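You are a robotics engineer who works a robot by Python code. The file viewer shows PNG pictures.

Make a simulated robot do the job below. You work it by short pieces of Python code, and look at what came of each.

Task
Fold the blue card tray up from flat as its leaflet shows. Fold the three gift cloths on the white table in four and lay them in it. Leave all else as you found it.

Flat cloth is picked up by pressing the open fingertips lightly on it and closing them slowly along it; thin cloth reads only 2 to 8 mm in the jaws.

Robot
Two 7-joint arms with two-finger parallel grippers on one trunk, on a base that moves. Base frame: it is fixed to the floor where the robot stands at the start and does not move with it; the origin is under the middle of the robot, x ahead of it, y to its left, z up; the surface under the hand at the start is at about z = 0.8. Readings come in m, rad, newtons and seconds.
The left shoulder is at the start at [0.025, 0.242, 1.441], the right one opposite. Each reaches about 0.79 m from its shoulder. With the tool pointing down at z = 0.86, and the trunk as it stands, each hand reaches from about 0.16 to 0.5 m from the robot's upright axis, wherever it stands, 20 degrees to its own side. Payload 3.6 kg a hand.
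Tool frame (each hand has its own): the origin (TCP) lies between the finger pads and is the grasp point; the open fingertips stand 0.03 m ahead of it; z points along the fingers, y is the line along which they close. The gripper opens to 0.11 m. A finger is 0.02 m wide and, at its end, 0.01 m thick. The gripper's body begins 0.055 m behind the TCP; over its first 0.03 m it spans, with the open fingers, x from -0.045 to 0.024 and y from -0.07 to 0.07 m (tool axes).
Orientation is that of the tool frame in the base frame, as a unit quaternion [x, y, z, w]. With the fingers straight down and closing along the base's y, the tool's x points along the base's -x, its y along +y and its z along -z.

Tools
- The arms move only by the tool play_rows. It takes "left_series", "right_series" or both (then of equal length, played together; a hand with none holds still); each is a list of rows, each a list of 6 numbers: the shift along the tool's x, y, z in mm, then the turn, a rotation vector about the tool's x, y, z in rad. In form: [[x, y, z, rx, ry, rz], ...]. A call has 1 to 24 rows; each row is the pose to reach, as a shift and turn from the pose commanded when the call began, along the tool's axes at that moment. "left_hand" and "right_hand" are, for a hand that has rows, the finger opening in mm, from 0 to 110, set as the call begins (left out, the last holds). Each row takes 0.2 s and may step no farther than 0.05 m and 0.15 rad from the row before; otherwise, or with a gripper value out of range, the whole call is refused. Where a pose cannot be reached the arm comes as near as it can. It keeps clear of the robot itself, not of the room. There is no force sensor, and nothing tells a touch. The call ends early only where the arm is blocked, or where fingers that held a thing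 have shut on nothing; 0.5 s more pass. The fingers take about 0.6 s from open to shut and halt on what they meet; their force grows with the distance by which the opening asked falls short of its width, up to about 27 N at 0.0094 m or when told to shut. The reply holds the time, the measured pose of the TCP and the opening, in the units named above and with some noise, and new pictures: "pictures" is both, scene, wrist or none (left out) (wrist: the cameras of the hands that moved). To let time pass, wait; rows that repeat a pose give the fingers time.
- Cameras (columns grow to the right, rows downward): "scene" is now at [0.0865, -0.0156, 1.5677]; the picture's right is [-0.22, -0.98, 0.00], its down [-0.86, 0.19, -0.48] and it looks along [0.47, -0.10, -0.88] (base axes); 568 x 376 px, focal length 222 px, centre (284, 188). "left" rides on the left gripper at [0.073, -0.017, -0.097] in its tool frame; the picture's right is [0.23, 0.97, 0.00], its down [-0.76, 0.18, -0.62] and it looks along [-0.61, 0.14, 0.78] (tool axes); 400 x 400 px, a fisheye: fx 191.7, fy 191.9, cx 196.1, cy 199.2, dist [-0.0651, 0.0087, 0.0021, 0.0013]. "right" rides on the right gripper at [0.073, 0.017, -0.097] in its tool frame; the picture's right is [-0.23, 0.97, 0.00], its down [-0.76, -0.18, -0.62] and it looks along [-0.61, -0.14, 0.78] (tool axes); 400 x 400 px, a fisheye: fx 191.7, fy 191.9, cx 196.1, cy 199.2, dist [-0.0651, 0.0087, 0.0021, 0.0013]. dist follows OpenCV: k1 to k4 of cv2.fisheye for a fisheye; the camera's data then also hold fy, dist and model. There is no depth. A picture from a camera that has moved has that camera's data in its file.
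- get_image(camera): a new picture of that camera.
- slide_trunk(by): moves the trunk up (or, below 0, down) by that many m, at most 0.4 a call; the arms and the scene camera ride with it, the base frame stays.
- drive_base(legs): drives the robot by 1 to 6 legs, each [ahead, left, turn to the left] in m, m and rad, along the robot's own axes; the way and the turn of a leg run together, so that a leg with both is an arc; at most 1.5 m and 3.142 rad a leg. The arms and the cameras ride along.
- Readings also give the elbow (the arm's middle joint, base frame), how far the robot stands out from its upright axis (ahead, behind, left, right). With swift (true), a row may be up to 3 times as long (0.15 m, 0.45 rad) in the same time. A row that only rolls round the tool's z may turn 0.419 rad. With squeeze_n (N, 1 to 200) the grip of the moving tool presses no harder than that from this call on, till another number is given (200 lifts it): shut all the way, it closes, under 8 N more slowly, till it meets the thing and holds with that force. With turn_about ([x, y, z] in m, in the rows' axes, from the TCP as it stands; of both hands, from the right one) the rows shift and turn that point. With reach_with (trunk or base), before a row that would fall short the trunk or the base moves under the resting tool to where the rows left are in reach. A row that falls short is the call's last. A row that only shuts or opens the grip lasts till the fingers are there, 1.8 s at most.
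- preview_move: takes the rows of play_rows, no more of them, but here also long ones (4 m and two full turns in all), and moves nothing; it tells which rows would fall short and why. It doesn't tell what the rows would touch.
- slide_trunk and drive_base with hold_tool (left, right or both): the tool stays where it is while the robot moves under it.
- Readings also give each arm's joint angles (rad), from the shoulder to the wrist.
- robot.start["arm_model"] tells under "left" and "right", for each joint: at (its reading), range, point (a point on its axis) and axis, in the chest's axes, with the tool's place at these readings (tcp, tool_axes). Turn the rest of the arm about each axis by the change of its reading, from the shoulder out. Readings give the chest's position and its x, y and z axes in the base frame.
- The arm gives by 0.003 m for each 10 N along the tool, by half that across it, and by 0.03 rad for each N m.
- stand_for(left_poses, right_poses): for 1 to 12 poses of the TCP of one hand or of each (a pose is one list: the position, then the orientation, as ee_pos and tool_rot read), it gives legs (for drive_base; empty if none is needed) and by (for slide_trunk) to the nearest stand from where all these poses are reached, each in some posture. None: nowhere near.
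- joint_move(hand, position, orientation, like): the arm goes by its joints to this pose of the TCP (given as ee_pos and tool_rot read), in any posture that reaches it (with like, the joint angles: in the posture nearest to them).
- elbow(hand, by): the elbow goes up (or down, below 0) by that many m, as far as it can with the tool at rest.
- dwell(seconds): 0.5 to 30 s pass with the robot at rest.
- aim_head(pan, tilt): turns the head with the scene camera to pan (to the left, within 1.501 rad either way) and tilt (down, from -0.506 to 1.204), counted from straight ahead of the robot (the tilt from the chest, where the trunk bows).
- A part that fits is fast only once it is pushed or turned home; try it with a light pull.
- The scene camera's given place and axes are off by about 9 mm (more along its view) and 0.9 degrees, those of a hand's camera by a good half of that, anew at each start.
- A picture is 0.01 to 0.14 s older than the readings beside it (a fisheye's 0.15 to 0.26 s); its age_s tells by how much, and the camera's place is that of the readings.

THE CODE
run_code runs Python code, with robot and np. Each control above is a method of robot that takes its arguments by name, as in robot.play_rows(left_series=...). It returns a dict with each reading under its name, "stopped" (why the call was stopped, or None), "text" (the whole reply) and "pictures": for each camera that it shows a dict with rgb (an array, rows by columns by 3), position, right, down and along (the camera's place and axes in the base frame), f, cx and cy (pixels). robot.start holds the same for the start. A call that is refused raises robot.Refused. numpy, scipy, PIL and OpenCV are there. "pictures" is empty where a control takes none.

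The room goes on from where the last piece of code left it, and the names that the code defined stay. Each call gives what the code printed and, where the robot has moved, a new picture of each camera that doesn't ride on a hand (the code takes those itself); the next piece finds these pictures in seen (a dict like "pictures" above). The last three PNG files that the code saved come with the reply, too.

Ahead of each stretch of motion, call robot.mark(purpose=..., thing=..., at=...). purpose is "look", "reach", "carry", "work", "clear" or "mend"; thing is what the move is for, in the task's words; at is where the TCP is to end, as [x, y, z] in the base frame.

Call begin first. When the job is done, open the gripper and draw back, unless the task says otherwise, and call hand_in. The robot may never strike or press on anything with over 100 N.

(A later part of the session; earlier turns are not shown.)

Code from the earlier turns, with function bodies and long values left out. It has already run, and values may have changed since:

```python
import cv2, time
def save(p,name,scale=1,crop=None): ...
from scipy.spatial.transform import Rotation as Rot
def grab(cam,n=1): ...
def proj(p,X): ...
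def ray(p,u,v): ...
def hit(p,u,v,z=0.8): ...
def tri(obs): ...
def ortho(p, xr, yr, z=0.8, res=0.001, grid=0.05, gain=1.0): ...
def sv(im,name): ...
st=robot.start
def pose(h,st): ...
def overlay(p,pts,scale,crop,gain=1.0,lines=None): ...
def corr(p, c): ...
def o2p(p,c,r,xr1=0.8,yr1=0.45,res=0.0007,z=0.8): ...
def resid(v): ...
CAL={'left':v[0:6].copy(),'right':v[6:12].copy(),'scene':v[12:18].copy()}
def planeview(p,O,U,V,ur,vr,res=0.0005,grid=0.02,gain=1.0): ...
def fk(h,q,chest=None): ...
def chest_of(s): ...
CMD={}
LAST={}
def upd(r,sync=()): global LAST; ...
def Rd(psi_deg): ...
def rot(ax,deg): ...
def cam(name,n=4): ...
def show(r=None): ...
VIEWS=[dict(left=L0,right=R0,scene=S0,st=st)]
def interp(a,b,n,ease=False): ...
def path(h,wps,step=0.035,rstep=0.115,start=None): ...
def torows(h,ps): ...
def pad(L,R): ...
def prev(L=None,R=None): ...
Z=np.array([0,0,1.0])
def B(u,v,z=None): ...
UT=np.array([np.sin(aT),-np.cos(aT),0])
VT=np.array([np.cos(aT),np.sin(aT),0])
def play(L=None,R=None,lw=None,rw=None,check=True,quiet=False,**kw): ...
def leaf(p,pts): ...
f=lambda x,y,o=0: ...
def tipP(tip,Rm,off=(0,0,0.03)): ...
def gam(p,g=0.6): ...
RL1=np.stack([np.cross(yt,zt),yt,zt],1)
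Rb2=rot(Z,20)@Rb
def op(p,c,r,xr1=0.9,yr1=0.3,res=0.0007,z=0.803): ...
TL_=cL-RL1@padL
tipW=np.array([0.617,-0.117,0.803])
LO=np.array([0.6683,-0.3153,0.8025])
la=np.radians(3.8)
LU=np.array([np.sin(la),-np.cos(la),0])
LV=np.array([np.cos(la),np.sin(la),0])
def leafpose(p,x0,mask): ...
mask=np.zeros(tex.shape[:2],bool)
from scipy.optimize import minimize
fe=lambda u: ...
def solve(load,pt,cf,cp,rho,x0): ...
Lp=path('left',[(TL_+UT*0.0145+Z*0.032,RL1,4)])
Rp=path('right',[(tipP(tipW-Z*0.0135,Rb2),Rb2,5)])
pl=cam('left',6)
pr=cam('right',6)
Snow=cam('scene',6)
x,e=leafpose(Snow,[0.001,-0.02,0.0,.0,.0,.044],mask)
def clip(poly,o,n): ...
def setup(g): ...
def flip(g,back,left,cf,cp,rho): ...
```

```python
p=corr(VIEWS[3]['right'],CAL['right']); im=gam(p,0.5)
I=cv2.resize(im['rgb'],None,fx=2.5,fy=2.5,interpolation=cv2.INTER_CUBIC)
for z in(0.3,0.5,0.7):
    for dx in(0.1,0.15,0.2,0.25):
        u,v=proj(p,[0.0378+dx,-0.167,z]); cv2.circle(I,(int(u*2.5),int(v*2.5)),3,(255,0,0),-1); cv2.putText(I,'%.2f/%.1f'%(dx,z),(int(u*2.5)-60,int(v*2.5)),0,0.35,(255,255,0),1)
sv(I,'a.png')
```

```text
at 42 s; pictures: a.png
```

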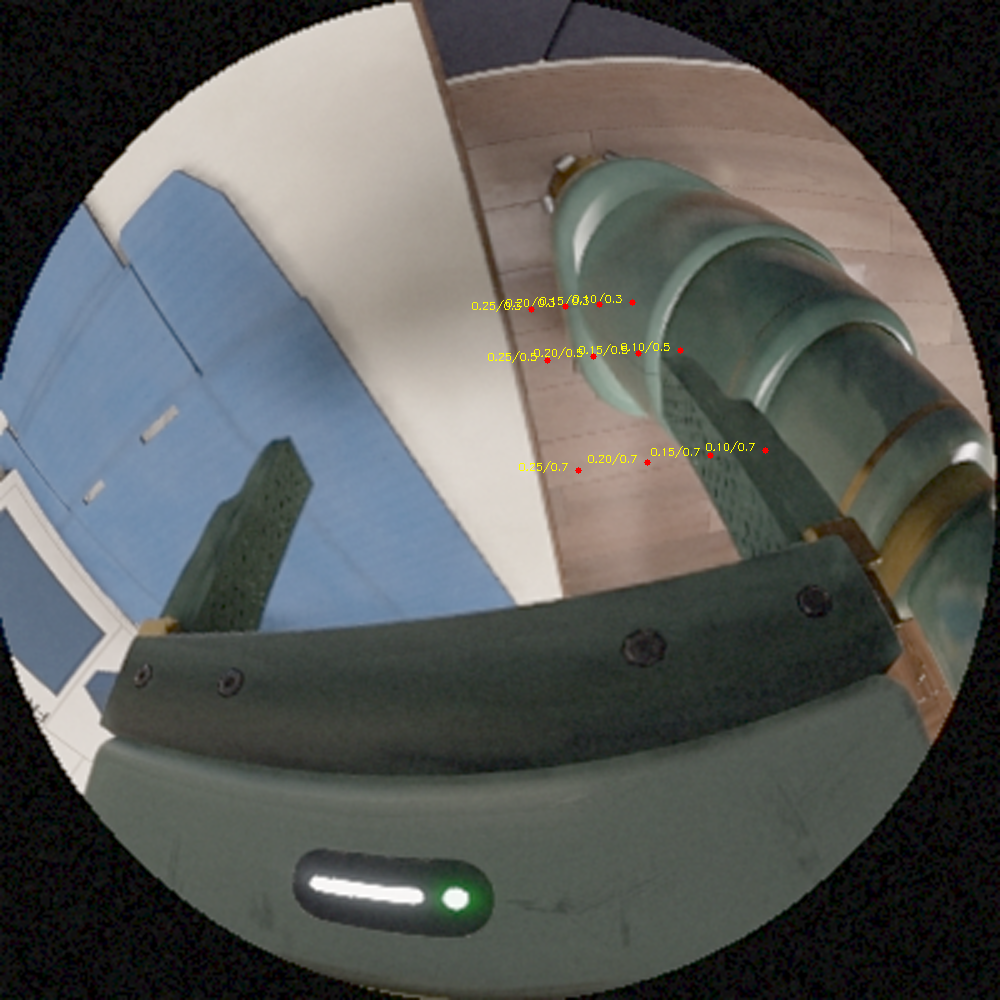

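```python
upd(LAST,('left','right'))
robot.mark(purpose='mend',thing='leaflet',at=[0.605,-0.125,0.85])
play(path('left',[(CMD['left'][0]-UT*0.012-VT*0.008,RL1,2)]),path('right',[(CMD['right'][0]+Z*0.016-VT*0.008,Rb2,2)]),rw=0)
r=robot.drive_base(legs=[[0.135,0.135,0.0]],hold_tool='both'); upd(r,('left','right')); show(); print({k:v for k,v in r.items() if k not in st and k!='pictures'})
```

```text
left [0.6091 0.053  0.8807] err mm [ 0.1  0.9 -0.3] rot err [-0.003  0.001  0.001] w 0.11 elbow [0.2522, 0.19, 1.0071] q [0.693, 0.365, -0.503, 1.396, 1.182, -1.484, 0.489]
right [ 0.5994 -0.125   0.8534] err mm [-0.3  0.8  0.1] rot err [0.005 0.001 0.004] w 0.0 elbow [0.2801, -0.3071, 0.9941] q [0.634, -0.232, -0.401, 1.21, 2.632, 1.613, 1.203]
t 43.3 stopped None base [0.0378, -0.1668, 0.078] out [0.63, 0.3, 0.42, 0.31] chest [0.0732, -0.1641, 1.2415]
left [0.6081 0.0507 0.88  ] err mm [0. 0. 0.] rot err [0. 0. 0.] w 0.11 elbow [0.3142, 0.2871, 0.9559] q [0.433, 0.241, -0.696, 1.885, 0.899, -1.689, 0.984]
right [ 0.5991 -0.1271  0.8535] err mm [0. 0. 0.] rot err [0. 0. 0.] w 0.0 elbow [0.2869, -0.2949, 0.9321] q [0.175, 0.155, -0.375, 1.998, 2.686, 1.904, 1.045]
t 48.1 stopped None base [0.1612, -0.0244, 0.083] out [0.5, 0.3, 0.37, 0.34] chest [0.1972, -0.021, 1.2414]
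{}
at 48 s; pictures: scene
```

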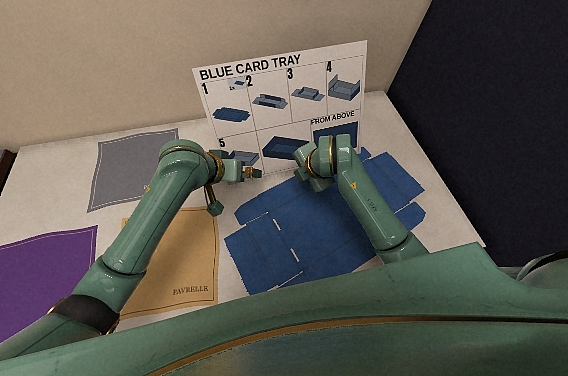

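```python
pl=cam('left',6); pr=cam('right',6); Snow=cam('scene',6)
sv(ortho(gam(pr,0.7),(0.52,0.70),(-0.26,-0.04),z=0.804,res=0.0002,grid=0.01),'a.png')
sv(ortho(gam(pl,0.8),(0.50,0.68),(-0.12,0.12),z=0.803,res=0.0002,grid=0.01),'b.png')
sv(ortho(Snow,(0.25,0.9),(-0.6,0.3),z=0.803,res=0.0007,gain=1.3),'c.png')
```

```text
at 48 s; pictures: a.png, b.png, c.png
```

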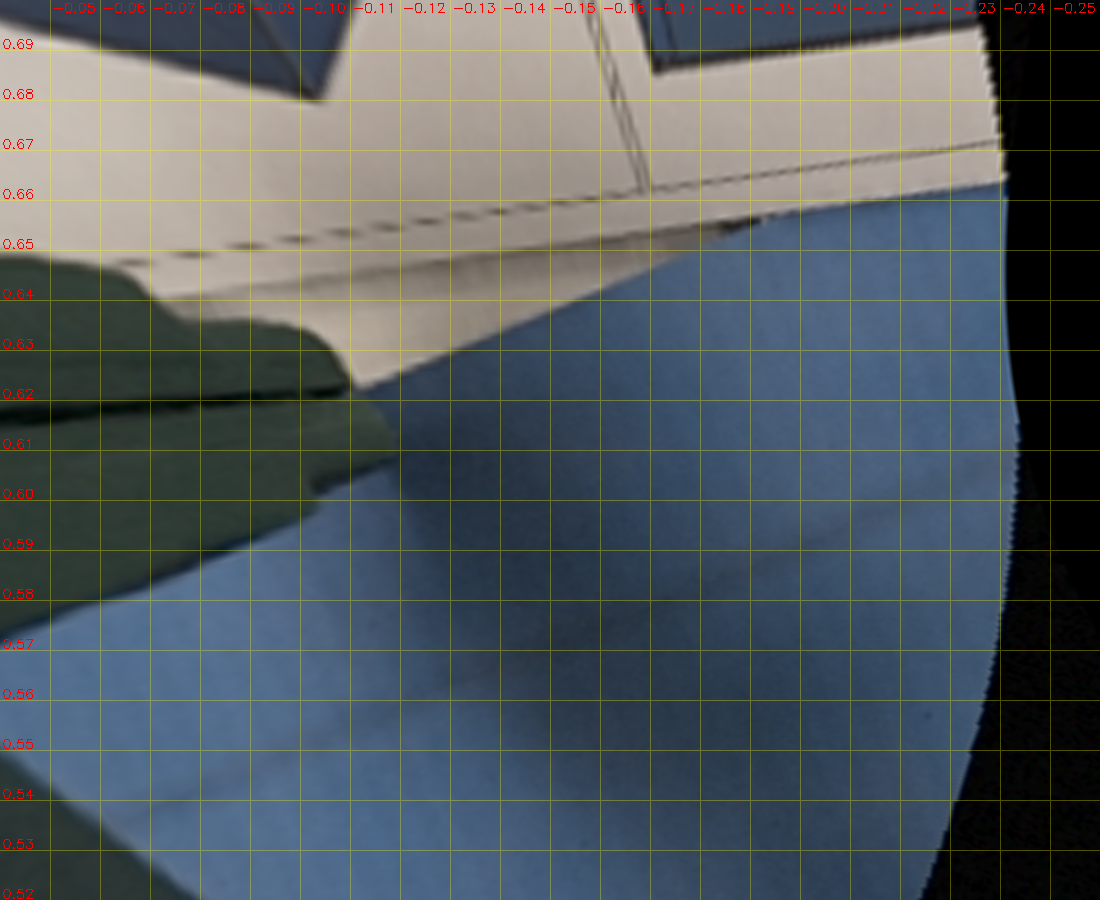

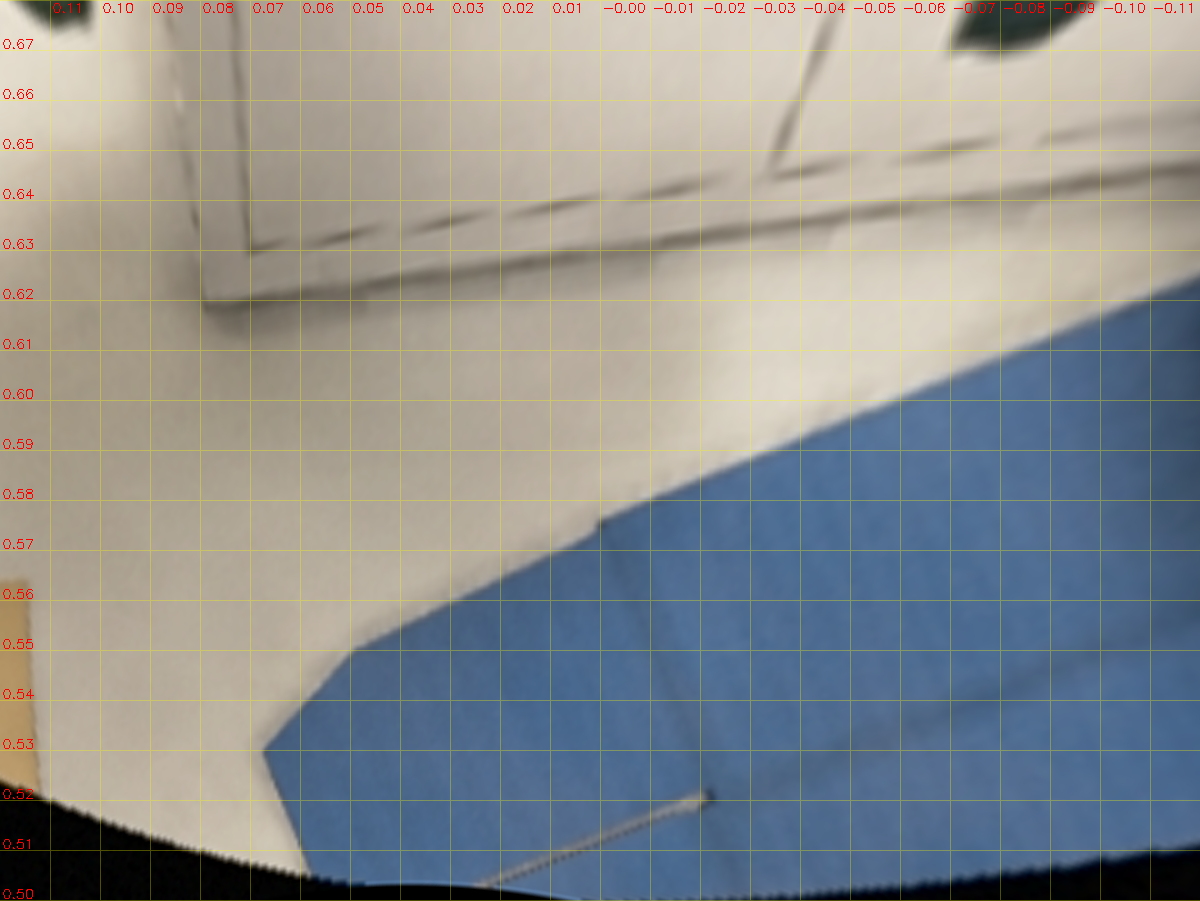

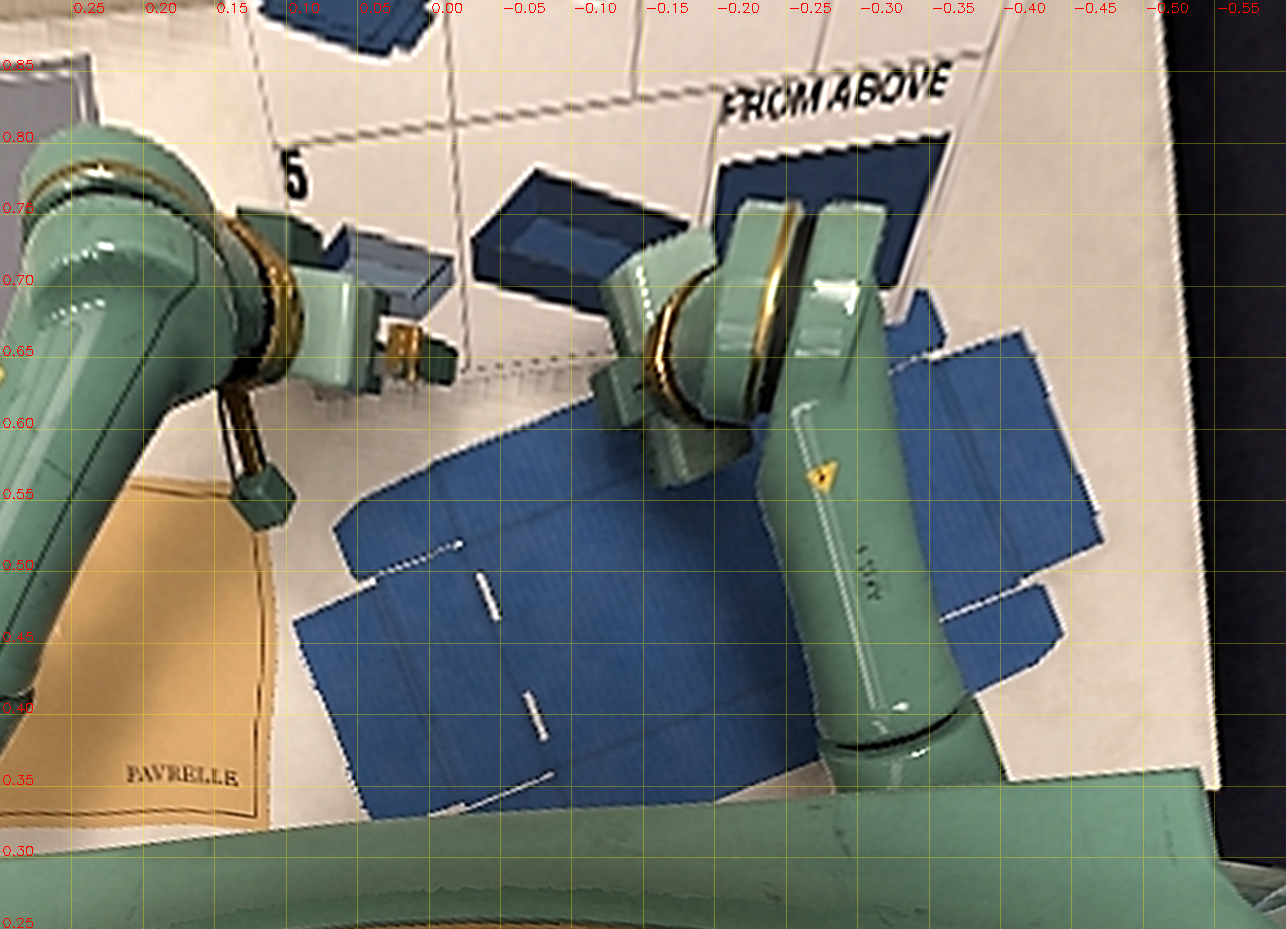

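```python
cL=np.array([0.6325,0.081,0.827]); padL=np.array([0,0.055,0.018]); TL_=cL-RL1@padL
cR=np.array([0.6155,-0.1072,0.8035]); TR_=cR-Rb2@np.array([0,0.009,0.030])
robot.mark(purpose='mend',thing='leaflet',at=list(TL_))
Lp=path('left',[(TL_-UT*0.012,RL1,3),(TL_-UT*0.002,RL1,2)])
Rp=path('right',[(TR_+Z*0.008,Rb2,2),(TR_-Z*0.004,Rb2,3)])
play(Lp,Rp)
pl=cam('left',4); pr=cam('right',6)
save(gam(pl,0.8),'l.png',2.5); save(gam(pr,0.55),'r.png',8,(130,110,250,220))
```

```text
left [0.6087 0.0381 0.8534] err mm [ 0.3  0.6 -0.2] rot err [-0.003  0.001  0.002] w 0.11 elbow [0.3101, 0.2779, 0.953] q [0.417, 0.215, -0.73, 1.801, 0.815, -1.581, 0.937]
right [ 0.611  -0.1093  0.8348] err mm [-0.4 -0.2  4.3] rot err [-0.003 -0.007  0.005] w 0.0 elbow [0.2901, -0.2729, 0.931] q [0.188, 0.089, -0.384, 1.888, 2.667, 1.805, 1.066]
t 49.4 stopped None base [0.1612, -0.0244, 0.083] out [0.5, 0.3, 0.36, 0.32] chest [0.1962, -0.0211, 1.2416]
at 49 s; pictures: scene, l.png, r.png
```

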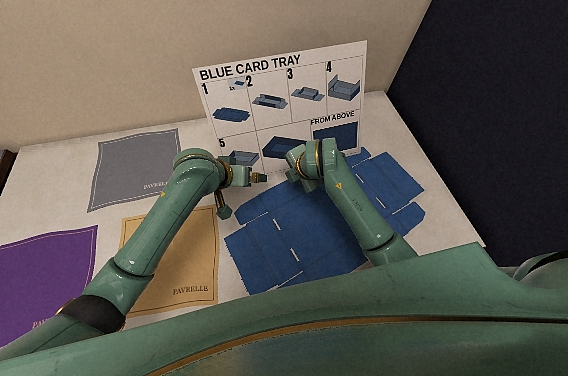

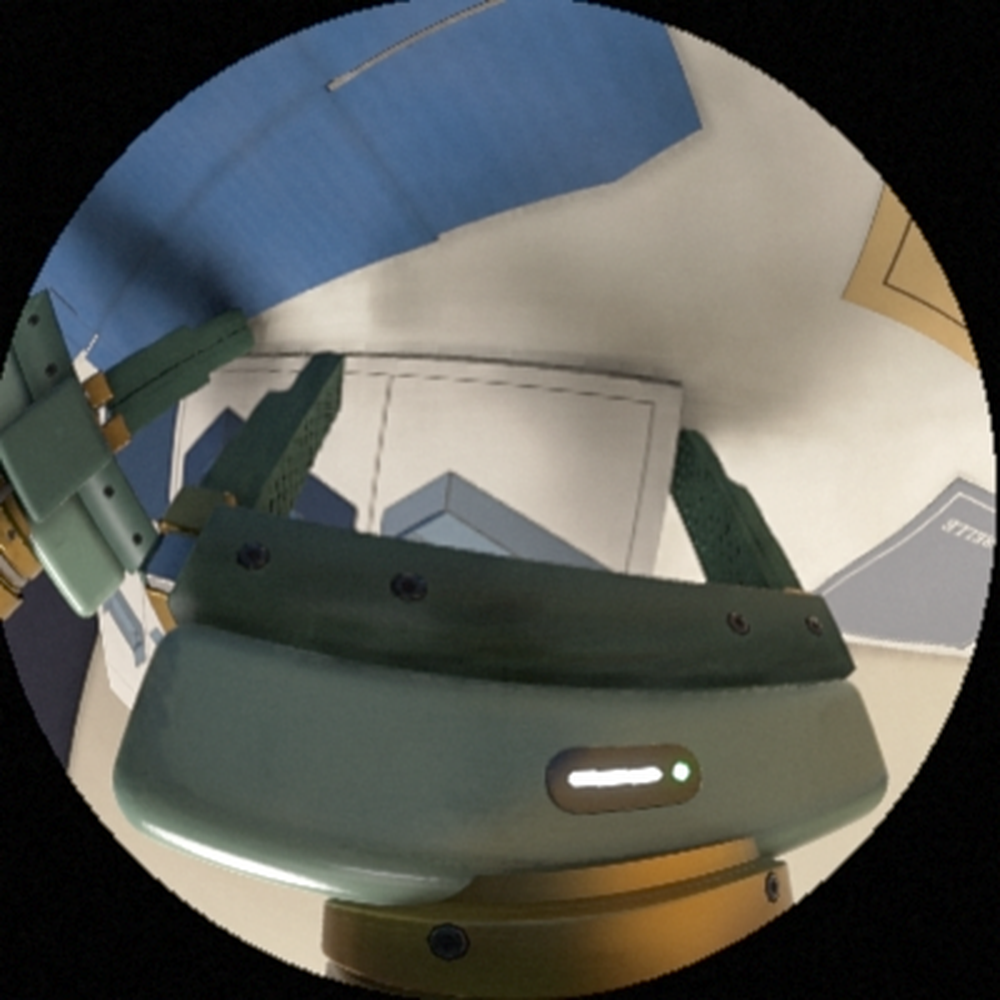

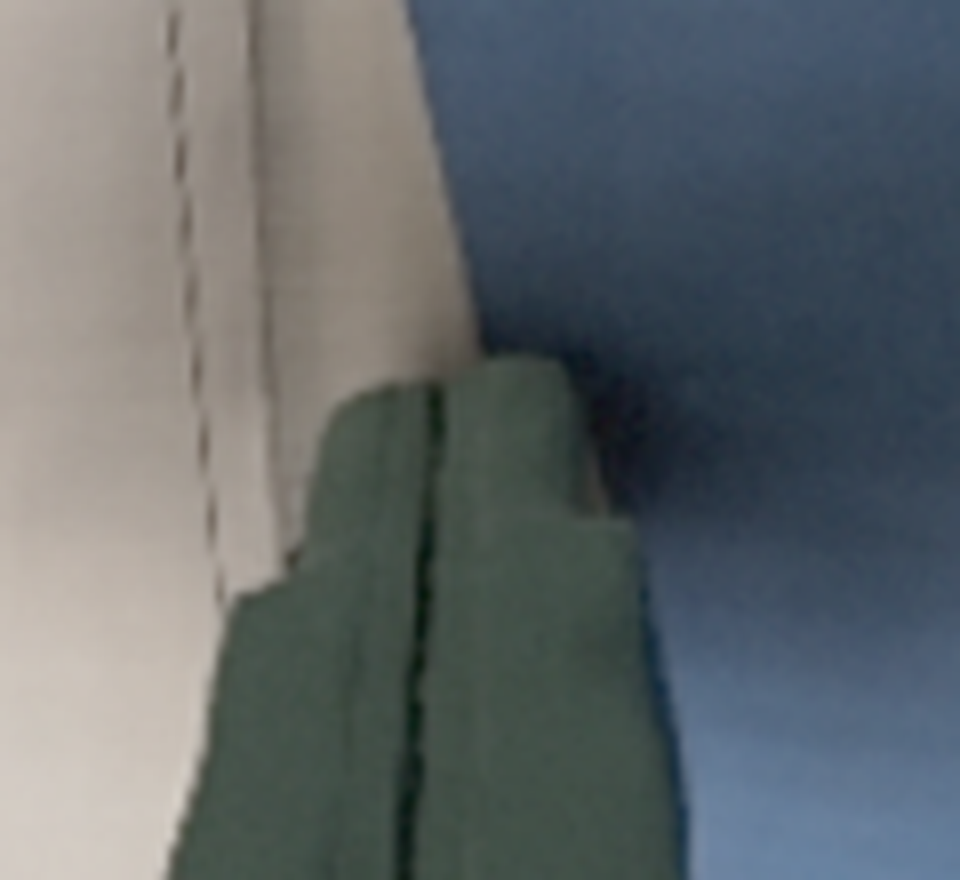

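```python
Vb=np.array([np.cos(np.radians(22.9)),np.sin(np.radians(22.9)),0])
TR2=TR_+Vb*0.003
Rp=path('right',[(TR_+Z*0.002,Rb2,1),(TR2+Z*0.002,Rb2,1),(TR2+Z*0.002,Rb2,1),(TR2-Z*0.004,Rb2,2),(TR2-Z*0.0175,Rb2,4)])
Lp=path('left',[(TL_-UT*0.002,RL1,5),(TL_+UT*0.009,RL1,4)])
play(Lp,Rp)
Lp=path('left',[(TL_+UT*0.011+Z*0.018,RL1,5)])
play(Lp)
pl=cam('left',4); pr=cam('right',6); Snow=cam('scene',6)
x,e=leafpose(Snow,[0.008,-0.02,0.0,.02,.03,.07],mask); print(x[:3]*1000,np.degrees(x[3:6]),e)
save(gam(pl,0.8),'l.png',2.5); save(gam(pr,0.55),'r.png',5,(100,0,260,220))
```

```text
left [0.6088 0.0362 0.8548] err mm [-0.5  9.7  1.2] rot err [ 0.022 -0.007  0.023] w 0.1101 elbow [0.311, 0.2708, 0.9522] q [0.421, 0.192, -0.738, 1.794, 0.778, -1.606, 0.967]
right [ 0.6126 -0.1079  0.8325] err mm [-1.5  0.  15.5] rot err [-0.004 -0.022 -0.   ] w 0.0 elbow [0.2879, -0.2689, 0.9309] q [0.182, 0.073, -0.37, 1.874, 2.665, 1.772, 1.066]
t 51.6 stopped None base [0.1612, -0.0242, 0.083] out [0.5, 0.3, 0.35, 0.31] chest [0.194, -0.0191, 1.2418]
left [0.6093 0.0344 0.8656] err mm [-0.2  9.9 -6. ] rot err [0.01  0.011 0.021] w 0.1101 elbow [0.3159, 0.268, 0.9531] q [0.433, 0.183, -0.724, 1.813, 0.827, -1.665, 0.993]
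right [ 0.6131 -0.1095  0.8339] err mm [-1.  -1.6 16.9] rot err [-0.008 -0.021 -0.003] w 0.0 elbow [0.2878, -0.2701, 0.9309] q [0.185, 0.077, -0.374, 1.881, 2.656, 1.782, 1.066]
t 52.9 stopped None base [0.1612, -0.0244, 0.083] out [0.5, 0.3, 0.35, 0.31] chest [0.1949, -0.0194, 1.2414]
[  8.4095 -18.3024  -0.0742] [1.8086 1.1978 3.9793] 7.299376165335181
at 53 s; pictures: scene, l.png, r.png
```

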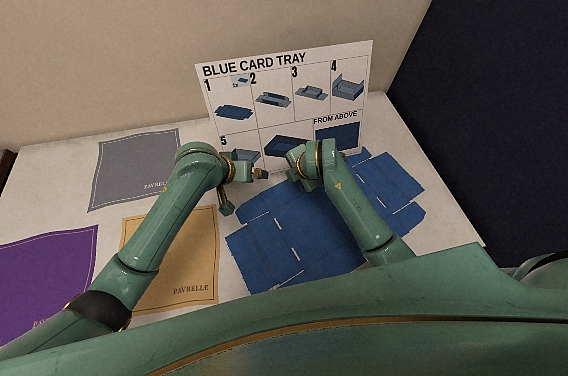

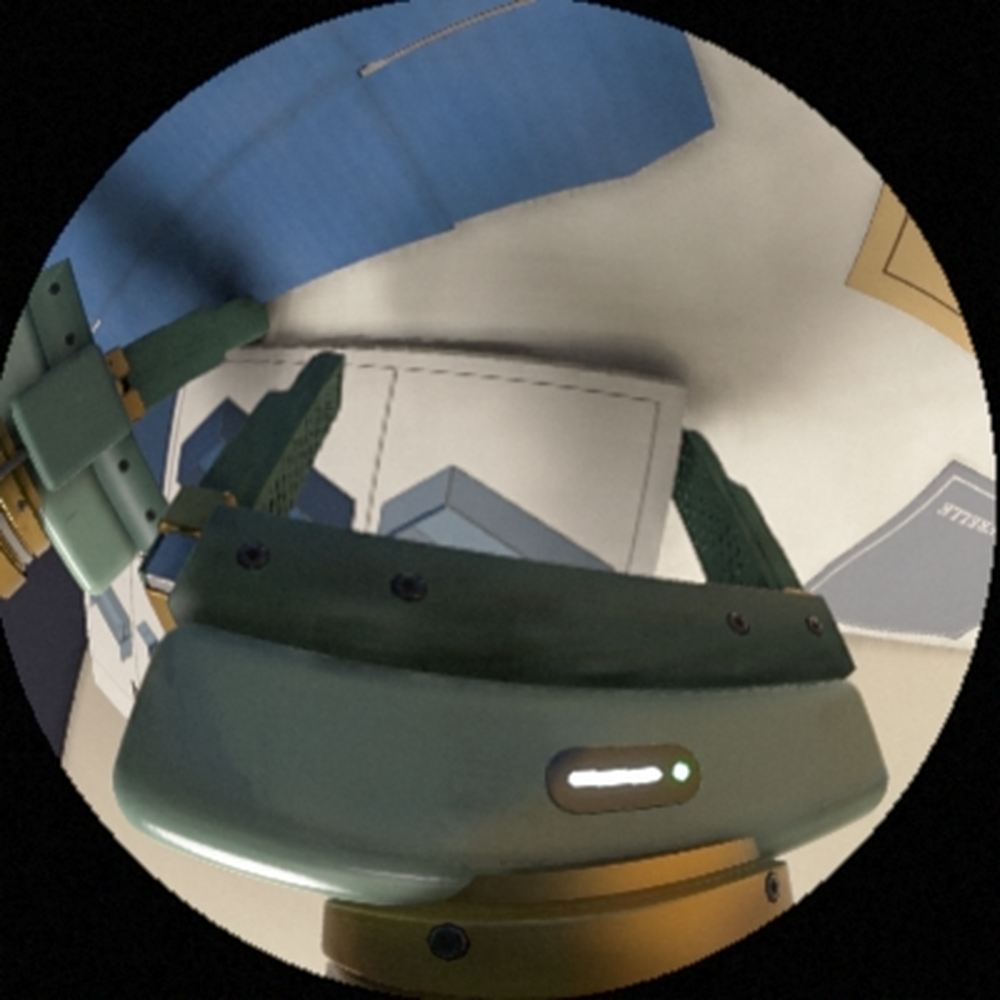

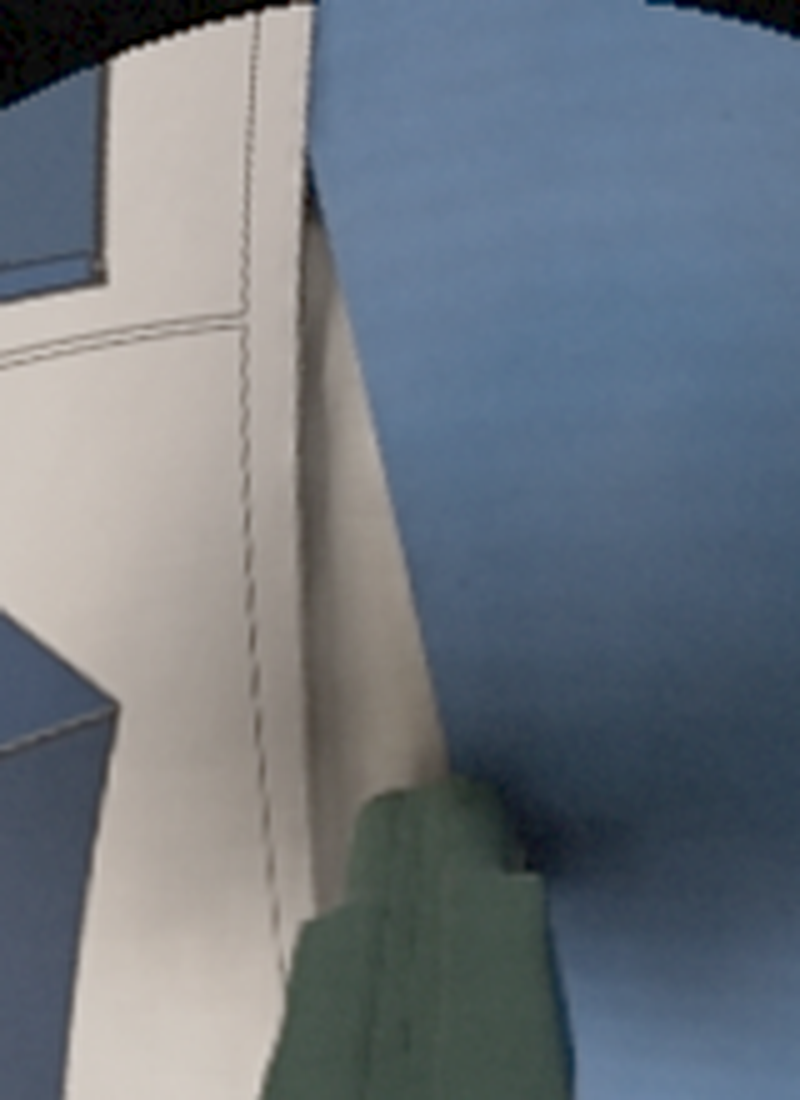

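```python
HIST=[dict(pl=cam('left',8),pr=cam('right',8),s=cam('scene',8),r=LAST)]
play(path('left',[(TL_+UT*0.0135+Z*0.018,RL1,2)]),path('right',[(TR2-Z*0.0195,Rb2,2)]),quiet=True)
play(path('left',[(TL_+UT*0.0145+Z*0.027,RL1,4)]))
pl=cam('left',8); pr=cam('right',8); Snow=cam('scene',8); HIST.append(dict(pl=pl,pr=pr,s=Snow,r=LAST))
for H in HIST:
    x,e=leafpose(H['s'],[0.008,-0.02,0.0,.04,.03,.07],mask); print(x[:3]*1000,np.degrees(x[3:6]),e)
save(gam(pl,0.8),'l.png',2.5); save(gam(pr,0.55),'r.png',5,(100,0,260,220))
```

```text
extra {'stopped in row 2 (right hand)': 'the arm was blocked; the commanded pose is now the measured one'}
!! stopped in row 2 (right hand): the arm was blocked; the commanded pose is now the measured one
left [0.6105 0.0336 0.8661] err mm [ 0.8 11.6 -5.5] rot err [0.013 0.009 0.026] w 0.11 elbow [0.3159, 0.268, 0.9531] q [0.433, 0.183, -0.723, 1.817, 0.826, -1.67, 0.997]
right [ 0.6138 -0.1121  0.8359] err mm [-0.3 -4.2 20.9] rot err [-0.012 -0.023 -0.004] w 0.0 elbow [0.2878, -0.2701, 0.9309] q [0.185, 0.077, -0.374, 1.892, 2.646, 1.794, 1.061]
t 53.7 stopped stopped in row 2 (right hand): the arm was blocked; the commanded pose is now the measured one base [0.1613, -0.0246, 0.082] out [0.5, 0.3, 0.35, 0.31] chest [0.196, -0.0211, 1.2413]
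Traceback (most recent call last):
  File "code41", line 3, in <module>
    play(path('left',[(TL_+UT*0.0135+Z*0.018,RL1,2)]),path('right',[(TR2-Z*0.0195,Rb2,2)]),quiet=True)
    ~~~~^^^^^^^^^^^^^^^^^^^^^^^^^^^^^^^^^^^^^^^^^^^^^^^^^^^^^^^^^^^^^^^^^^^^^^^^^^^^^^^^^^^^^^^^^^^^^^
  File "code14", line 19, in play
    print('!!',r['stopped']); show(); raise RuntimeError('stopped')
                                      ^^^^^^^^^^^^^^^^^^^^^^^^^^^^^
RuntimeError: stopped
at 54 s; pictures: scene
```

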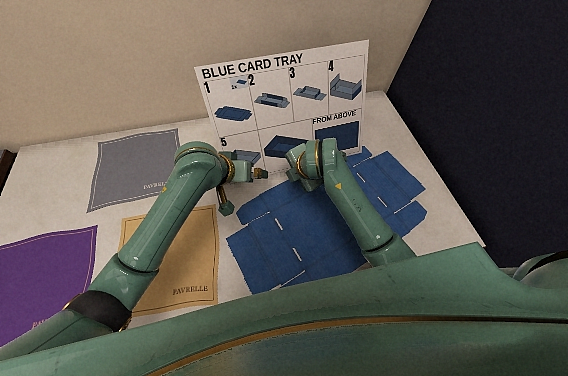

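```python
upd(LAST,('left','right'))
pl=cam('left',8); pr=cam('right',8); Snow=cam('scene',8); HIST.append(dict(pl=pl,pr=pr,s=Snow,r=LAST))
for H in HIST:
    x,e=leafpose(H['s'],[0.008,-0.02,0.0,.02,.01,.07],mask); print(x[:3]*1000,np.degrees(x[3:6]),e)
save(gam(pl,0.8),'l.png',2.5); save(gam(pr,0.55),'r.png',5,(100,0,260,220))
```

```text
[  7.2249 -18.5321   0.5365] [1.4457 1.1701 3.9608] 7.310091338503321
[ 10.1803 -20.8134  -0.4756] [-0.2148  0.2952  4.301 ] 7.125057756396452
at 54 s; pictures: l.png, r.png
```

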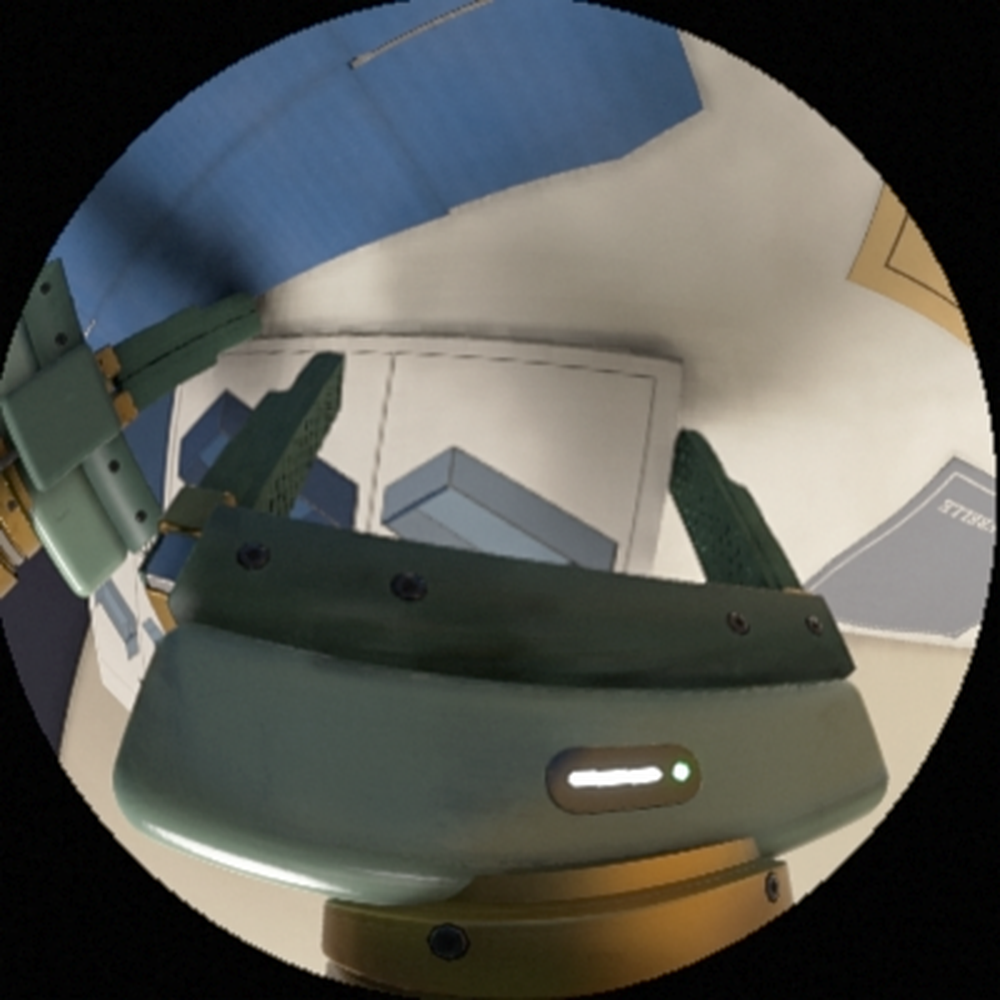

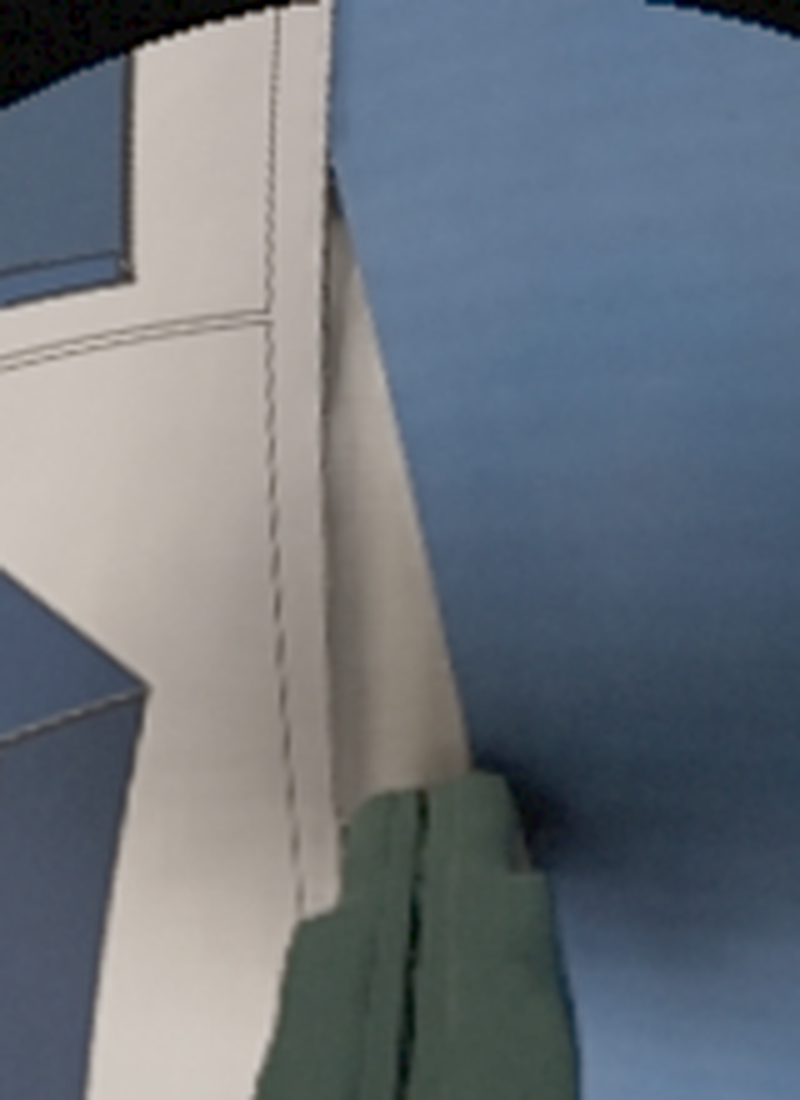

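```python
sv(ortho(gam(pl,0.8),(0.48,0.68),(-0.10,0.12),z=0.803,res=0.00025,grid=0.01),'b.png')
aS=12.0; Vs=np.array([np.cos(np.radians(aS)),np.sin(np.radians(aS)),0]); Us=np.array([Vs[1],-Vs[0],0])
RL2=rot(Us,12)@Rd(aS-90); print(RL2)
w0=0.070
cN=np.array([0.529,0.040,0.803]); TL2=cN-RL2@np.array([0,-(w0/2+0.009),0.030]); print(TL2,'far tip',TL2+RL2@np.array([0,w0/2+0.009,0.028]))
Lp=path('left',[(CMD['left'][0]-UT*0.01-VT*0.04+Z*0.01,RL1,2),(TL2+Z*0.03-Vs*0.005,RL2,9),(TL2+Z*0.008,RL2,2)])
print(prev(Lp))
```

```text
[[-0.2079  0.9568  0.2034]
 [ 0.9781  0.2034  0.0432]
 [-0.      0.2079 -0.9781]]
[0.565  0.0477 0.8415] far tip [0.6128 0.0578 0.8233]
every row is in reach
at 54 s; pictures: scene, b.png
```

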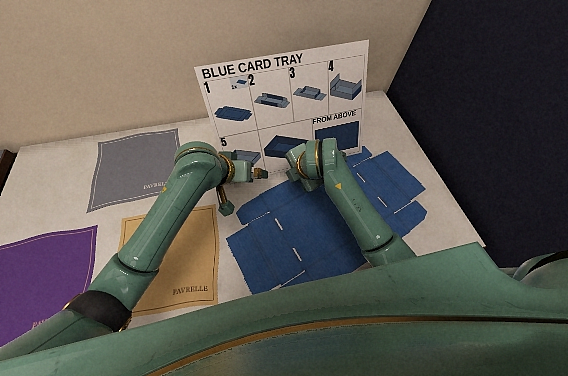

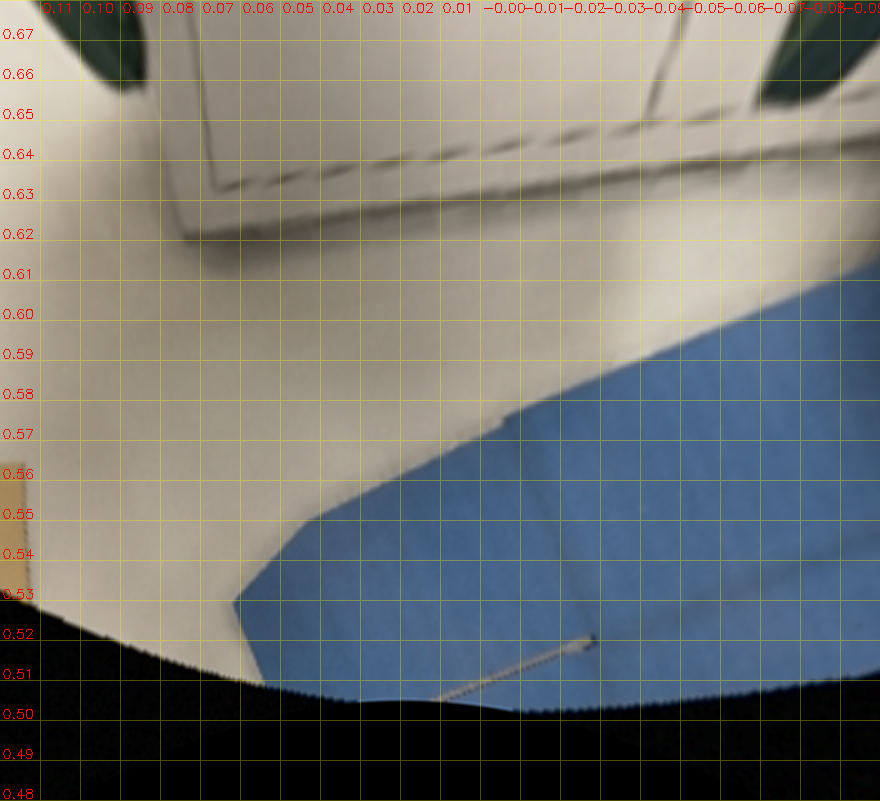

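```python
cN=np.array([0.535,0.038,0.803]); w0=0.076; TL2=cN-RL2@np.array([0,-(w0/2+0.009),0.030])
robot.mark(purpose='mend',thing='leaflet',at=list(TL2))
play(path('left',[(CMD['left'][0]-UT*0.006-VT*0.04+Z*0.01,RL1,2)]),quiet=True)
play(path('left',[(TL2+Z*0.03-Vs*0.005,RL2,9),(TL2+Z*0.006,RL2,2),(TL2-Z*0.010,RL2,3)]),lw=76)
pa=cam('left',6); ra=cam('right',6)
P0=CMD['left'][0]
play(path('left',[(P0+RL2[:,1]*0.006,RL2,2),(P0+RL2[:,1]*0.006,RL2,2)]),lw=100)
pl=cam('left',6); pr=cam('right',6)
sv(np.hstack([gam(pa,.7)['rgb'],gam(pl,.7)['rgb']]).repeat(2,0).repeat(2,1),'l.png')
sv(np.hstack([gam(ra,.6)['rgb'],gam(pr,.6)['rgb']]).repeat(2,0).repeat(2,1),'r.png')
```

```text
left [0.5745 0.0463 0.8384] err mm [0.6 0.  6.3] rot err [-0.004  0.011 -0.007] w 0.0752 elbow [0.375, 0.2749, 0.987] q [0.679, 0.209, -1.059, 1.688, 1.154, -2.119, 0.347]
right [ 0.6137 -0.1099  0.8334] err mm [-0.1  2.2 -2.5] rot err [0.004 0.002 0.001] w 0.0 elbow [0.2878, -0.2681, 0.9309] q [0.182, 0.072, -0.37, 1.88, 2.653, 1.778, 1.065]
t 58.0 stopped None base [0.1612, -0.0243, 0.083] out [0.48, 0.3, 0.35, 0.31] chest [0.1957, -0.0211, 1.2418]
left [0.584  0.0483 0.8406] err mm [4.4 0.8 7.2] rot err [-0.006  0.015 -0.008] w 0.0977 elbow [0.38, 0.2742, 0.99] q [0.696, 0.202, -1.049, 1.665, 1.161, -2.114, 0.332]
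right [ 0.6143 -0.1102  0.8328] err mm [ 0.5  1.9 -3.1] rot err [0.002 0.003 0.001] w 0.0 elbow [0.2879, -0.2691, 0.9309] q [0.182, 0.073, -0.37, 1.881, 2.653, 1.78, 1.065]
t 58.9 stopped None base [0.1613, -0.0244, 0.083] out [0.5, 0.3, 0.35, 0.31] chest [0.197, -0.0207, 1.2414]
at 59 s; pictures: scene, l.png, r.png
```

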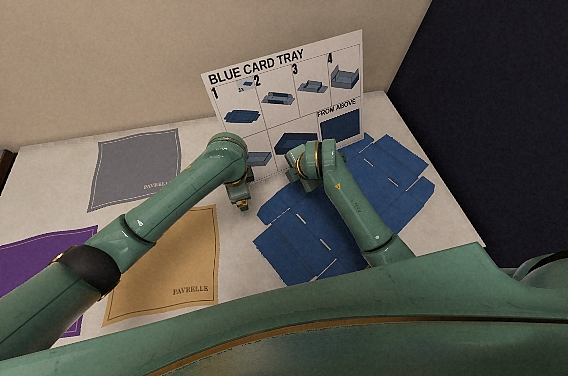

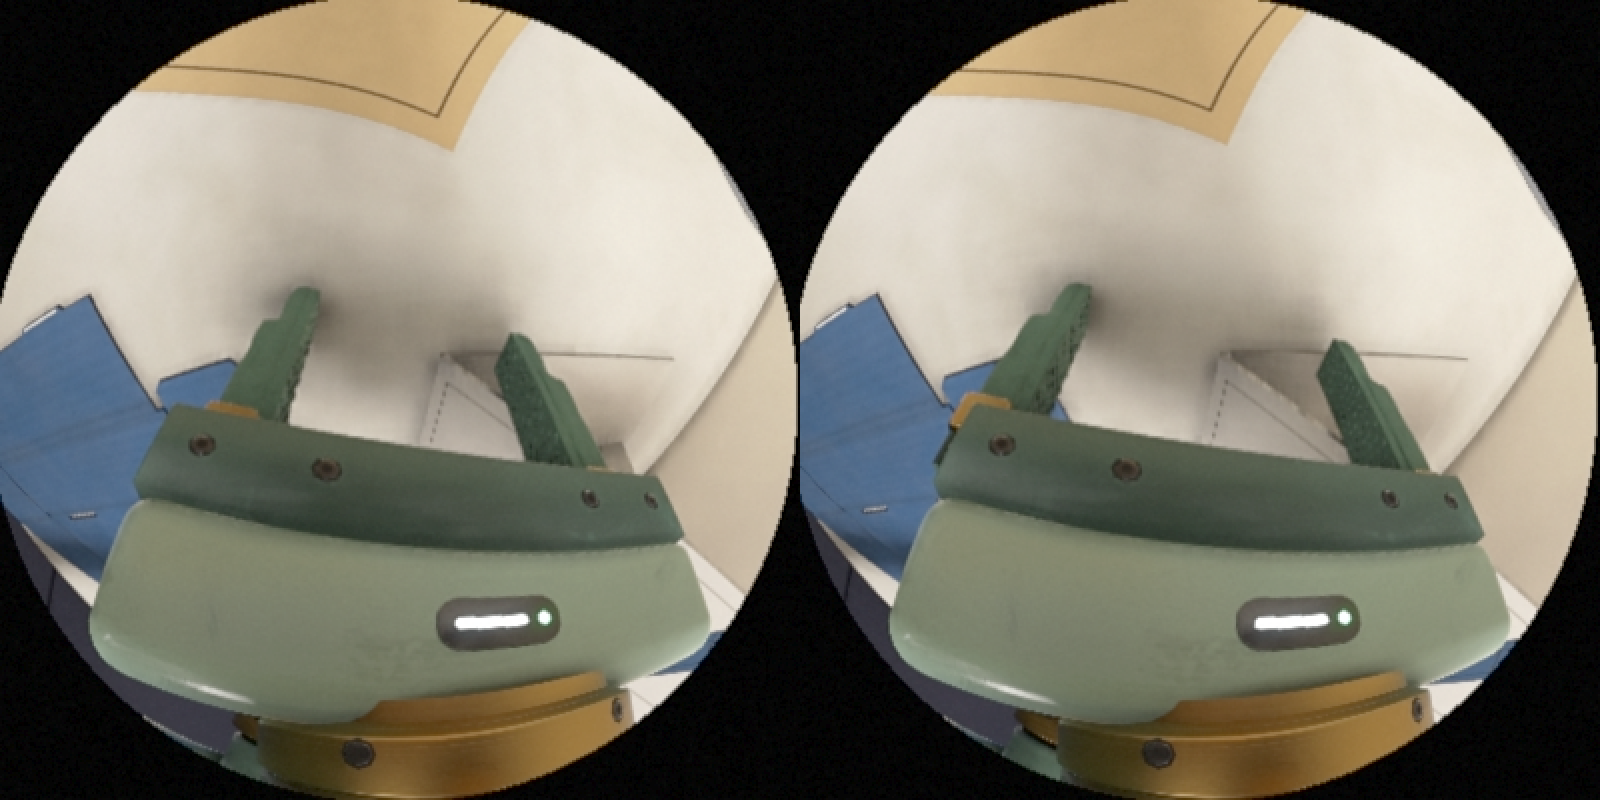

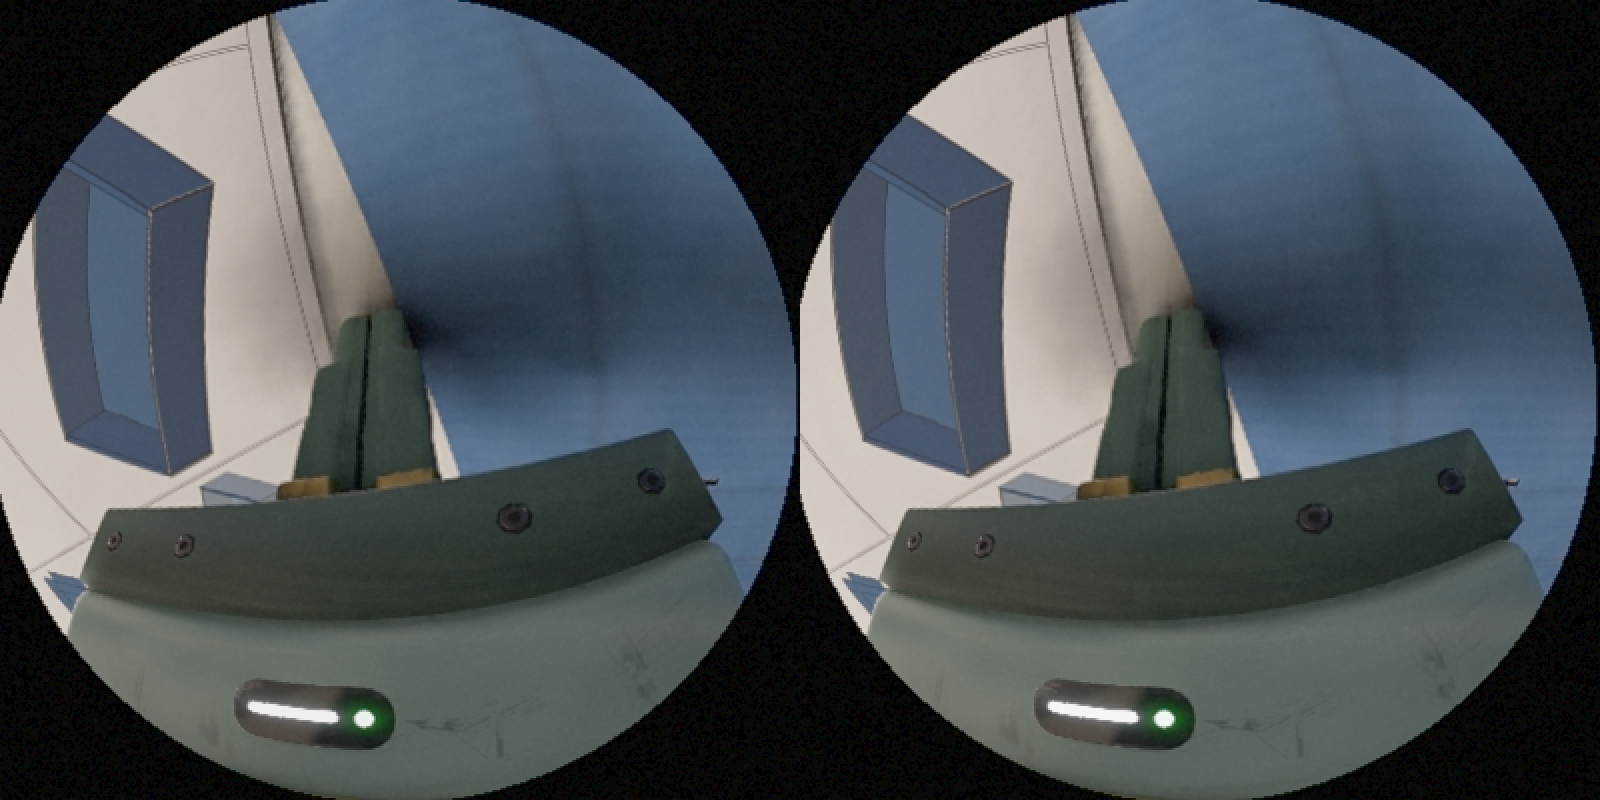

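```python
Snow=cam('scene',8)
def leafpose2(p,starts,mask=mask):
    best=None
    for x0 in starts:
        x,e=leafpose(p,x0,mask)
        if best is None or e<best[1]: best=(x,e)
    x,e=best; Rm=Rot.from_rotvec(x[3]*LU+x[4]*LV+x[5]*Z).as_matrix(); c0=-0.208*LU+0.05*LV
    print('corner shift',x[:3]*1000,'ang',np.degrees(x[3:6]),'centre shift',(x[:3]+Rm@c0-c0)*1000,'fit',e); return x
TLh=hit(Snow,200.5,73,1.062); TRh=hit(Snow,362,28.5,1.062); print(TLh,TRh)
ang=np.arctan2(TRh[0]-TLh[0],TLh[1]-TRh[1]); print(np.degrees(ang))
c=TRh-0.143*np.array([np.cos(ang),np.sin(ang),0])-LO
xl=leafpose2(Snow,[[c[0],c[1],0,0,0,ang-la]])
sv(ortho(Snow,(0.25,0.9),(-0.6,0.3),z=0.803,res=0.0007,gain=1.3),'c.png')
save(gam(cam('left',12),0.7),'l.png',8,(200,150,340,250))
```

```text
[0.7436 0.0777 1.062 ] [ 0.8663 -0.315   1.062 ]
17.351940476458505
corner shift [ 62.4237 -43.9531   0.3858] ang [-0.3684 -0.2223 13.9681] centre shift [ 10.4561 -41.4755  -0.5928] fit 13.604303516170432
at 59 s; pictures: c.png, l.png
```

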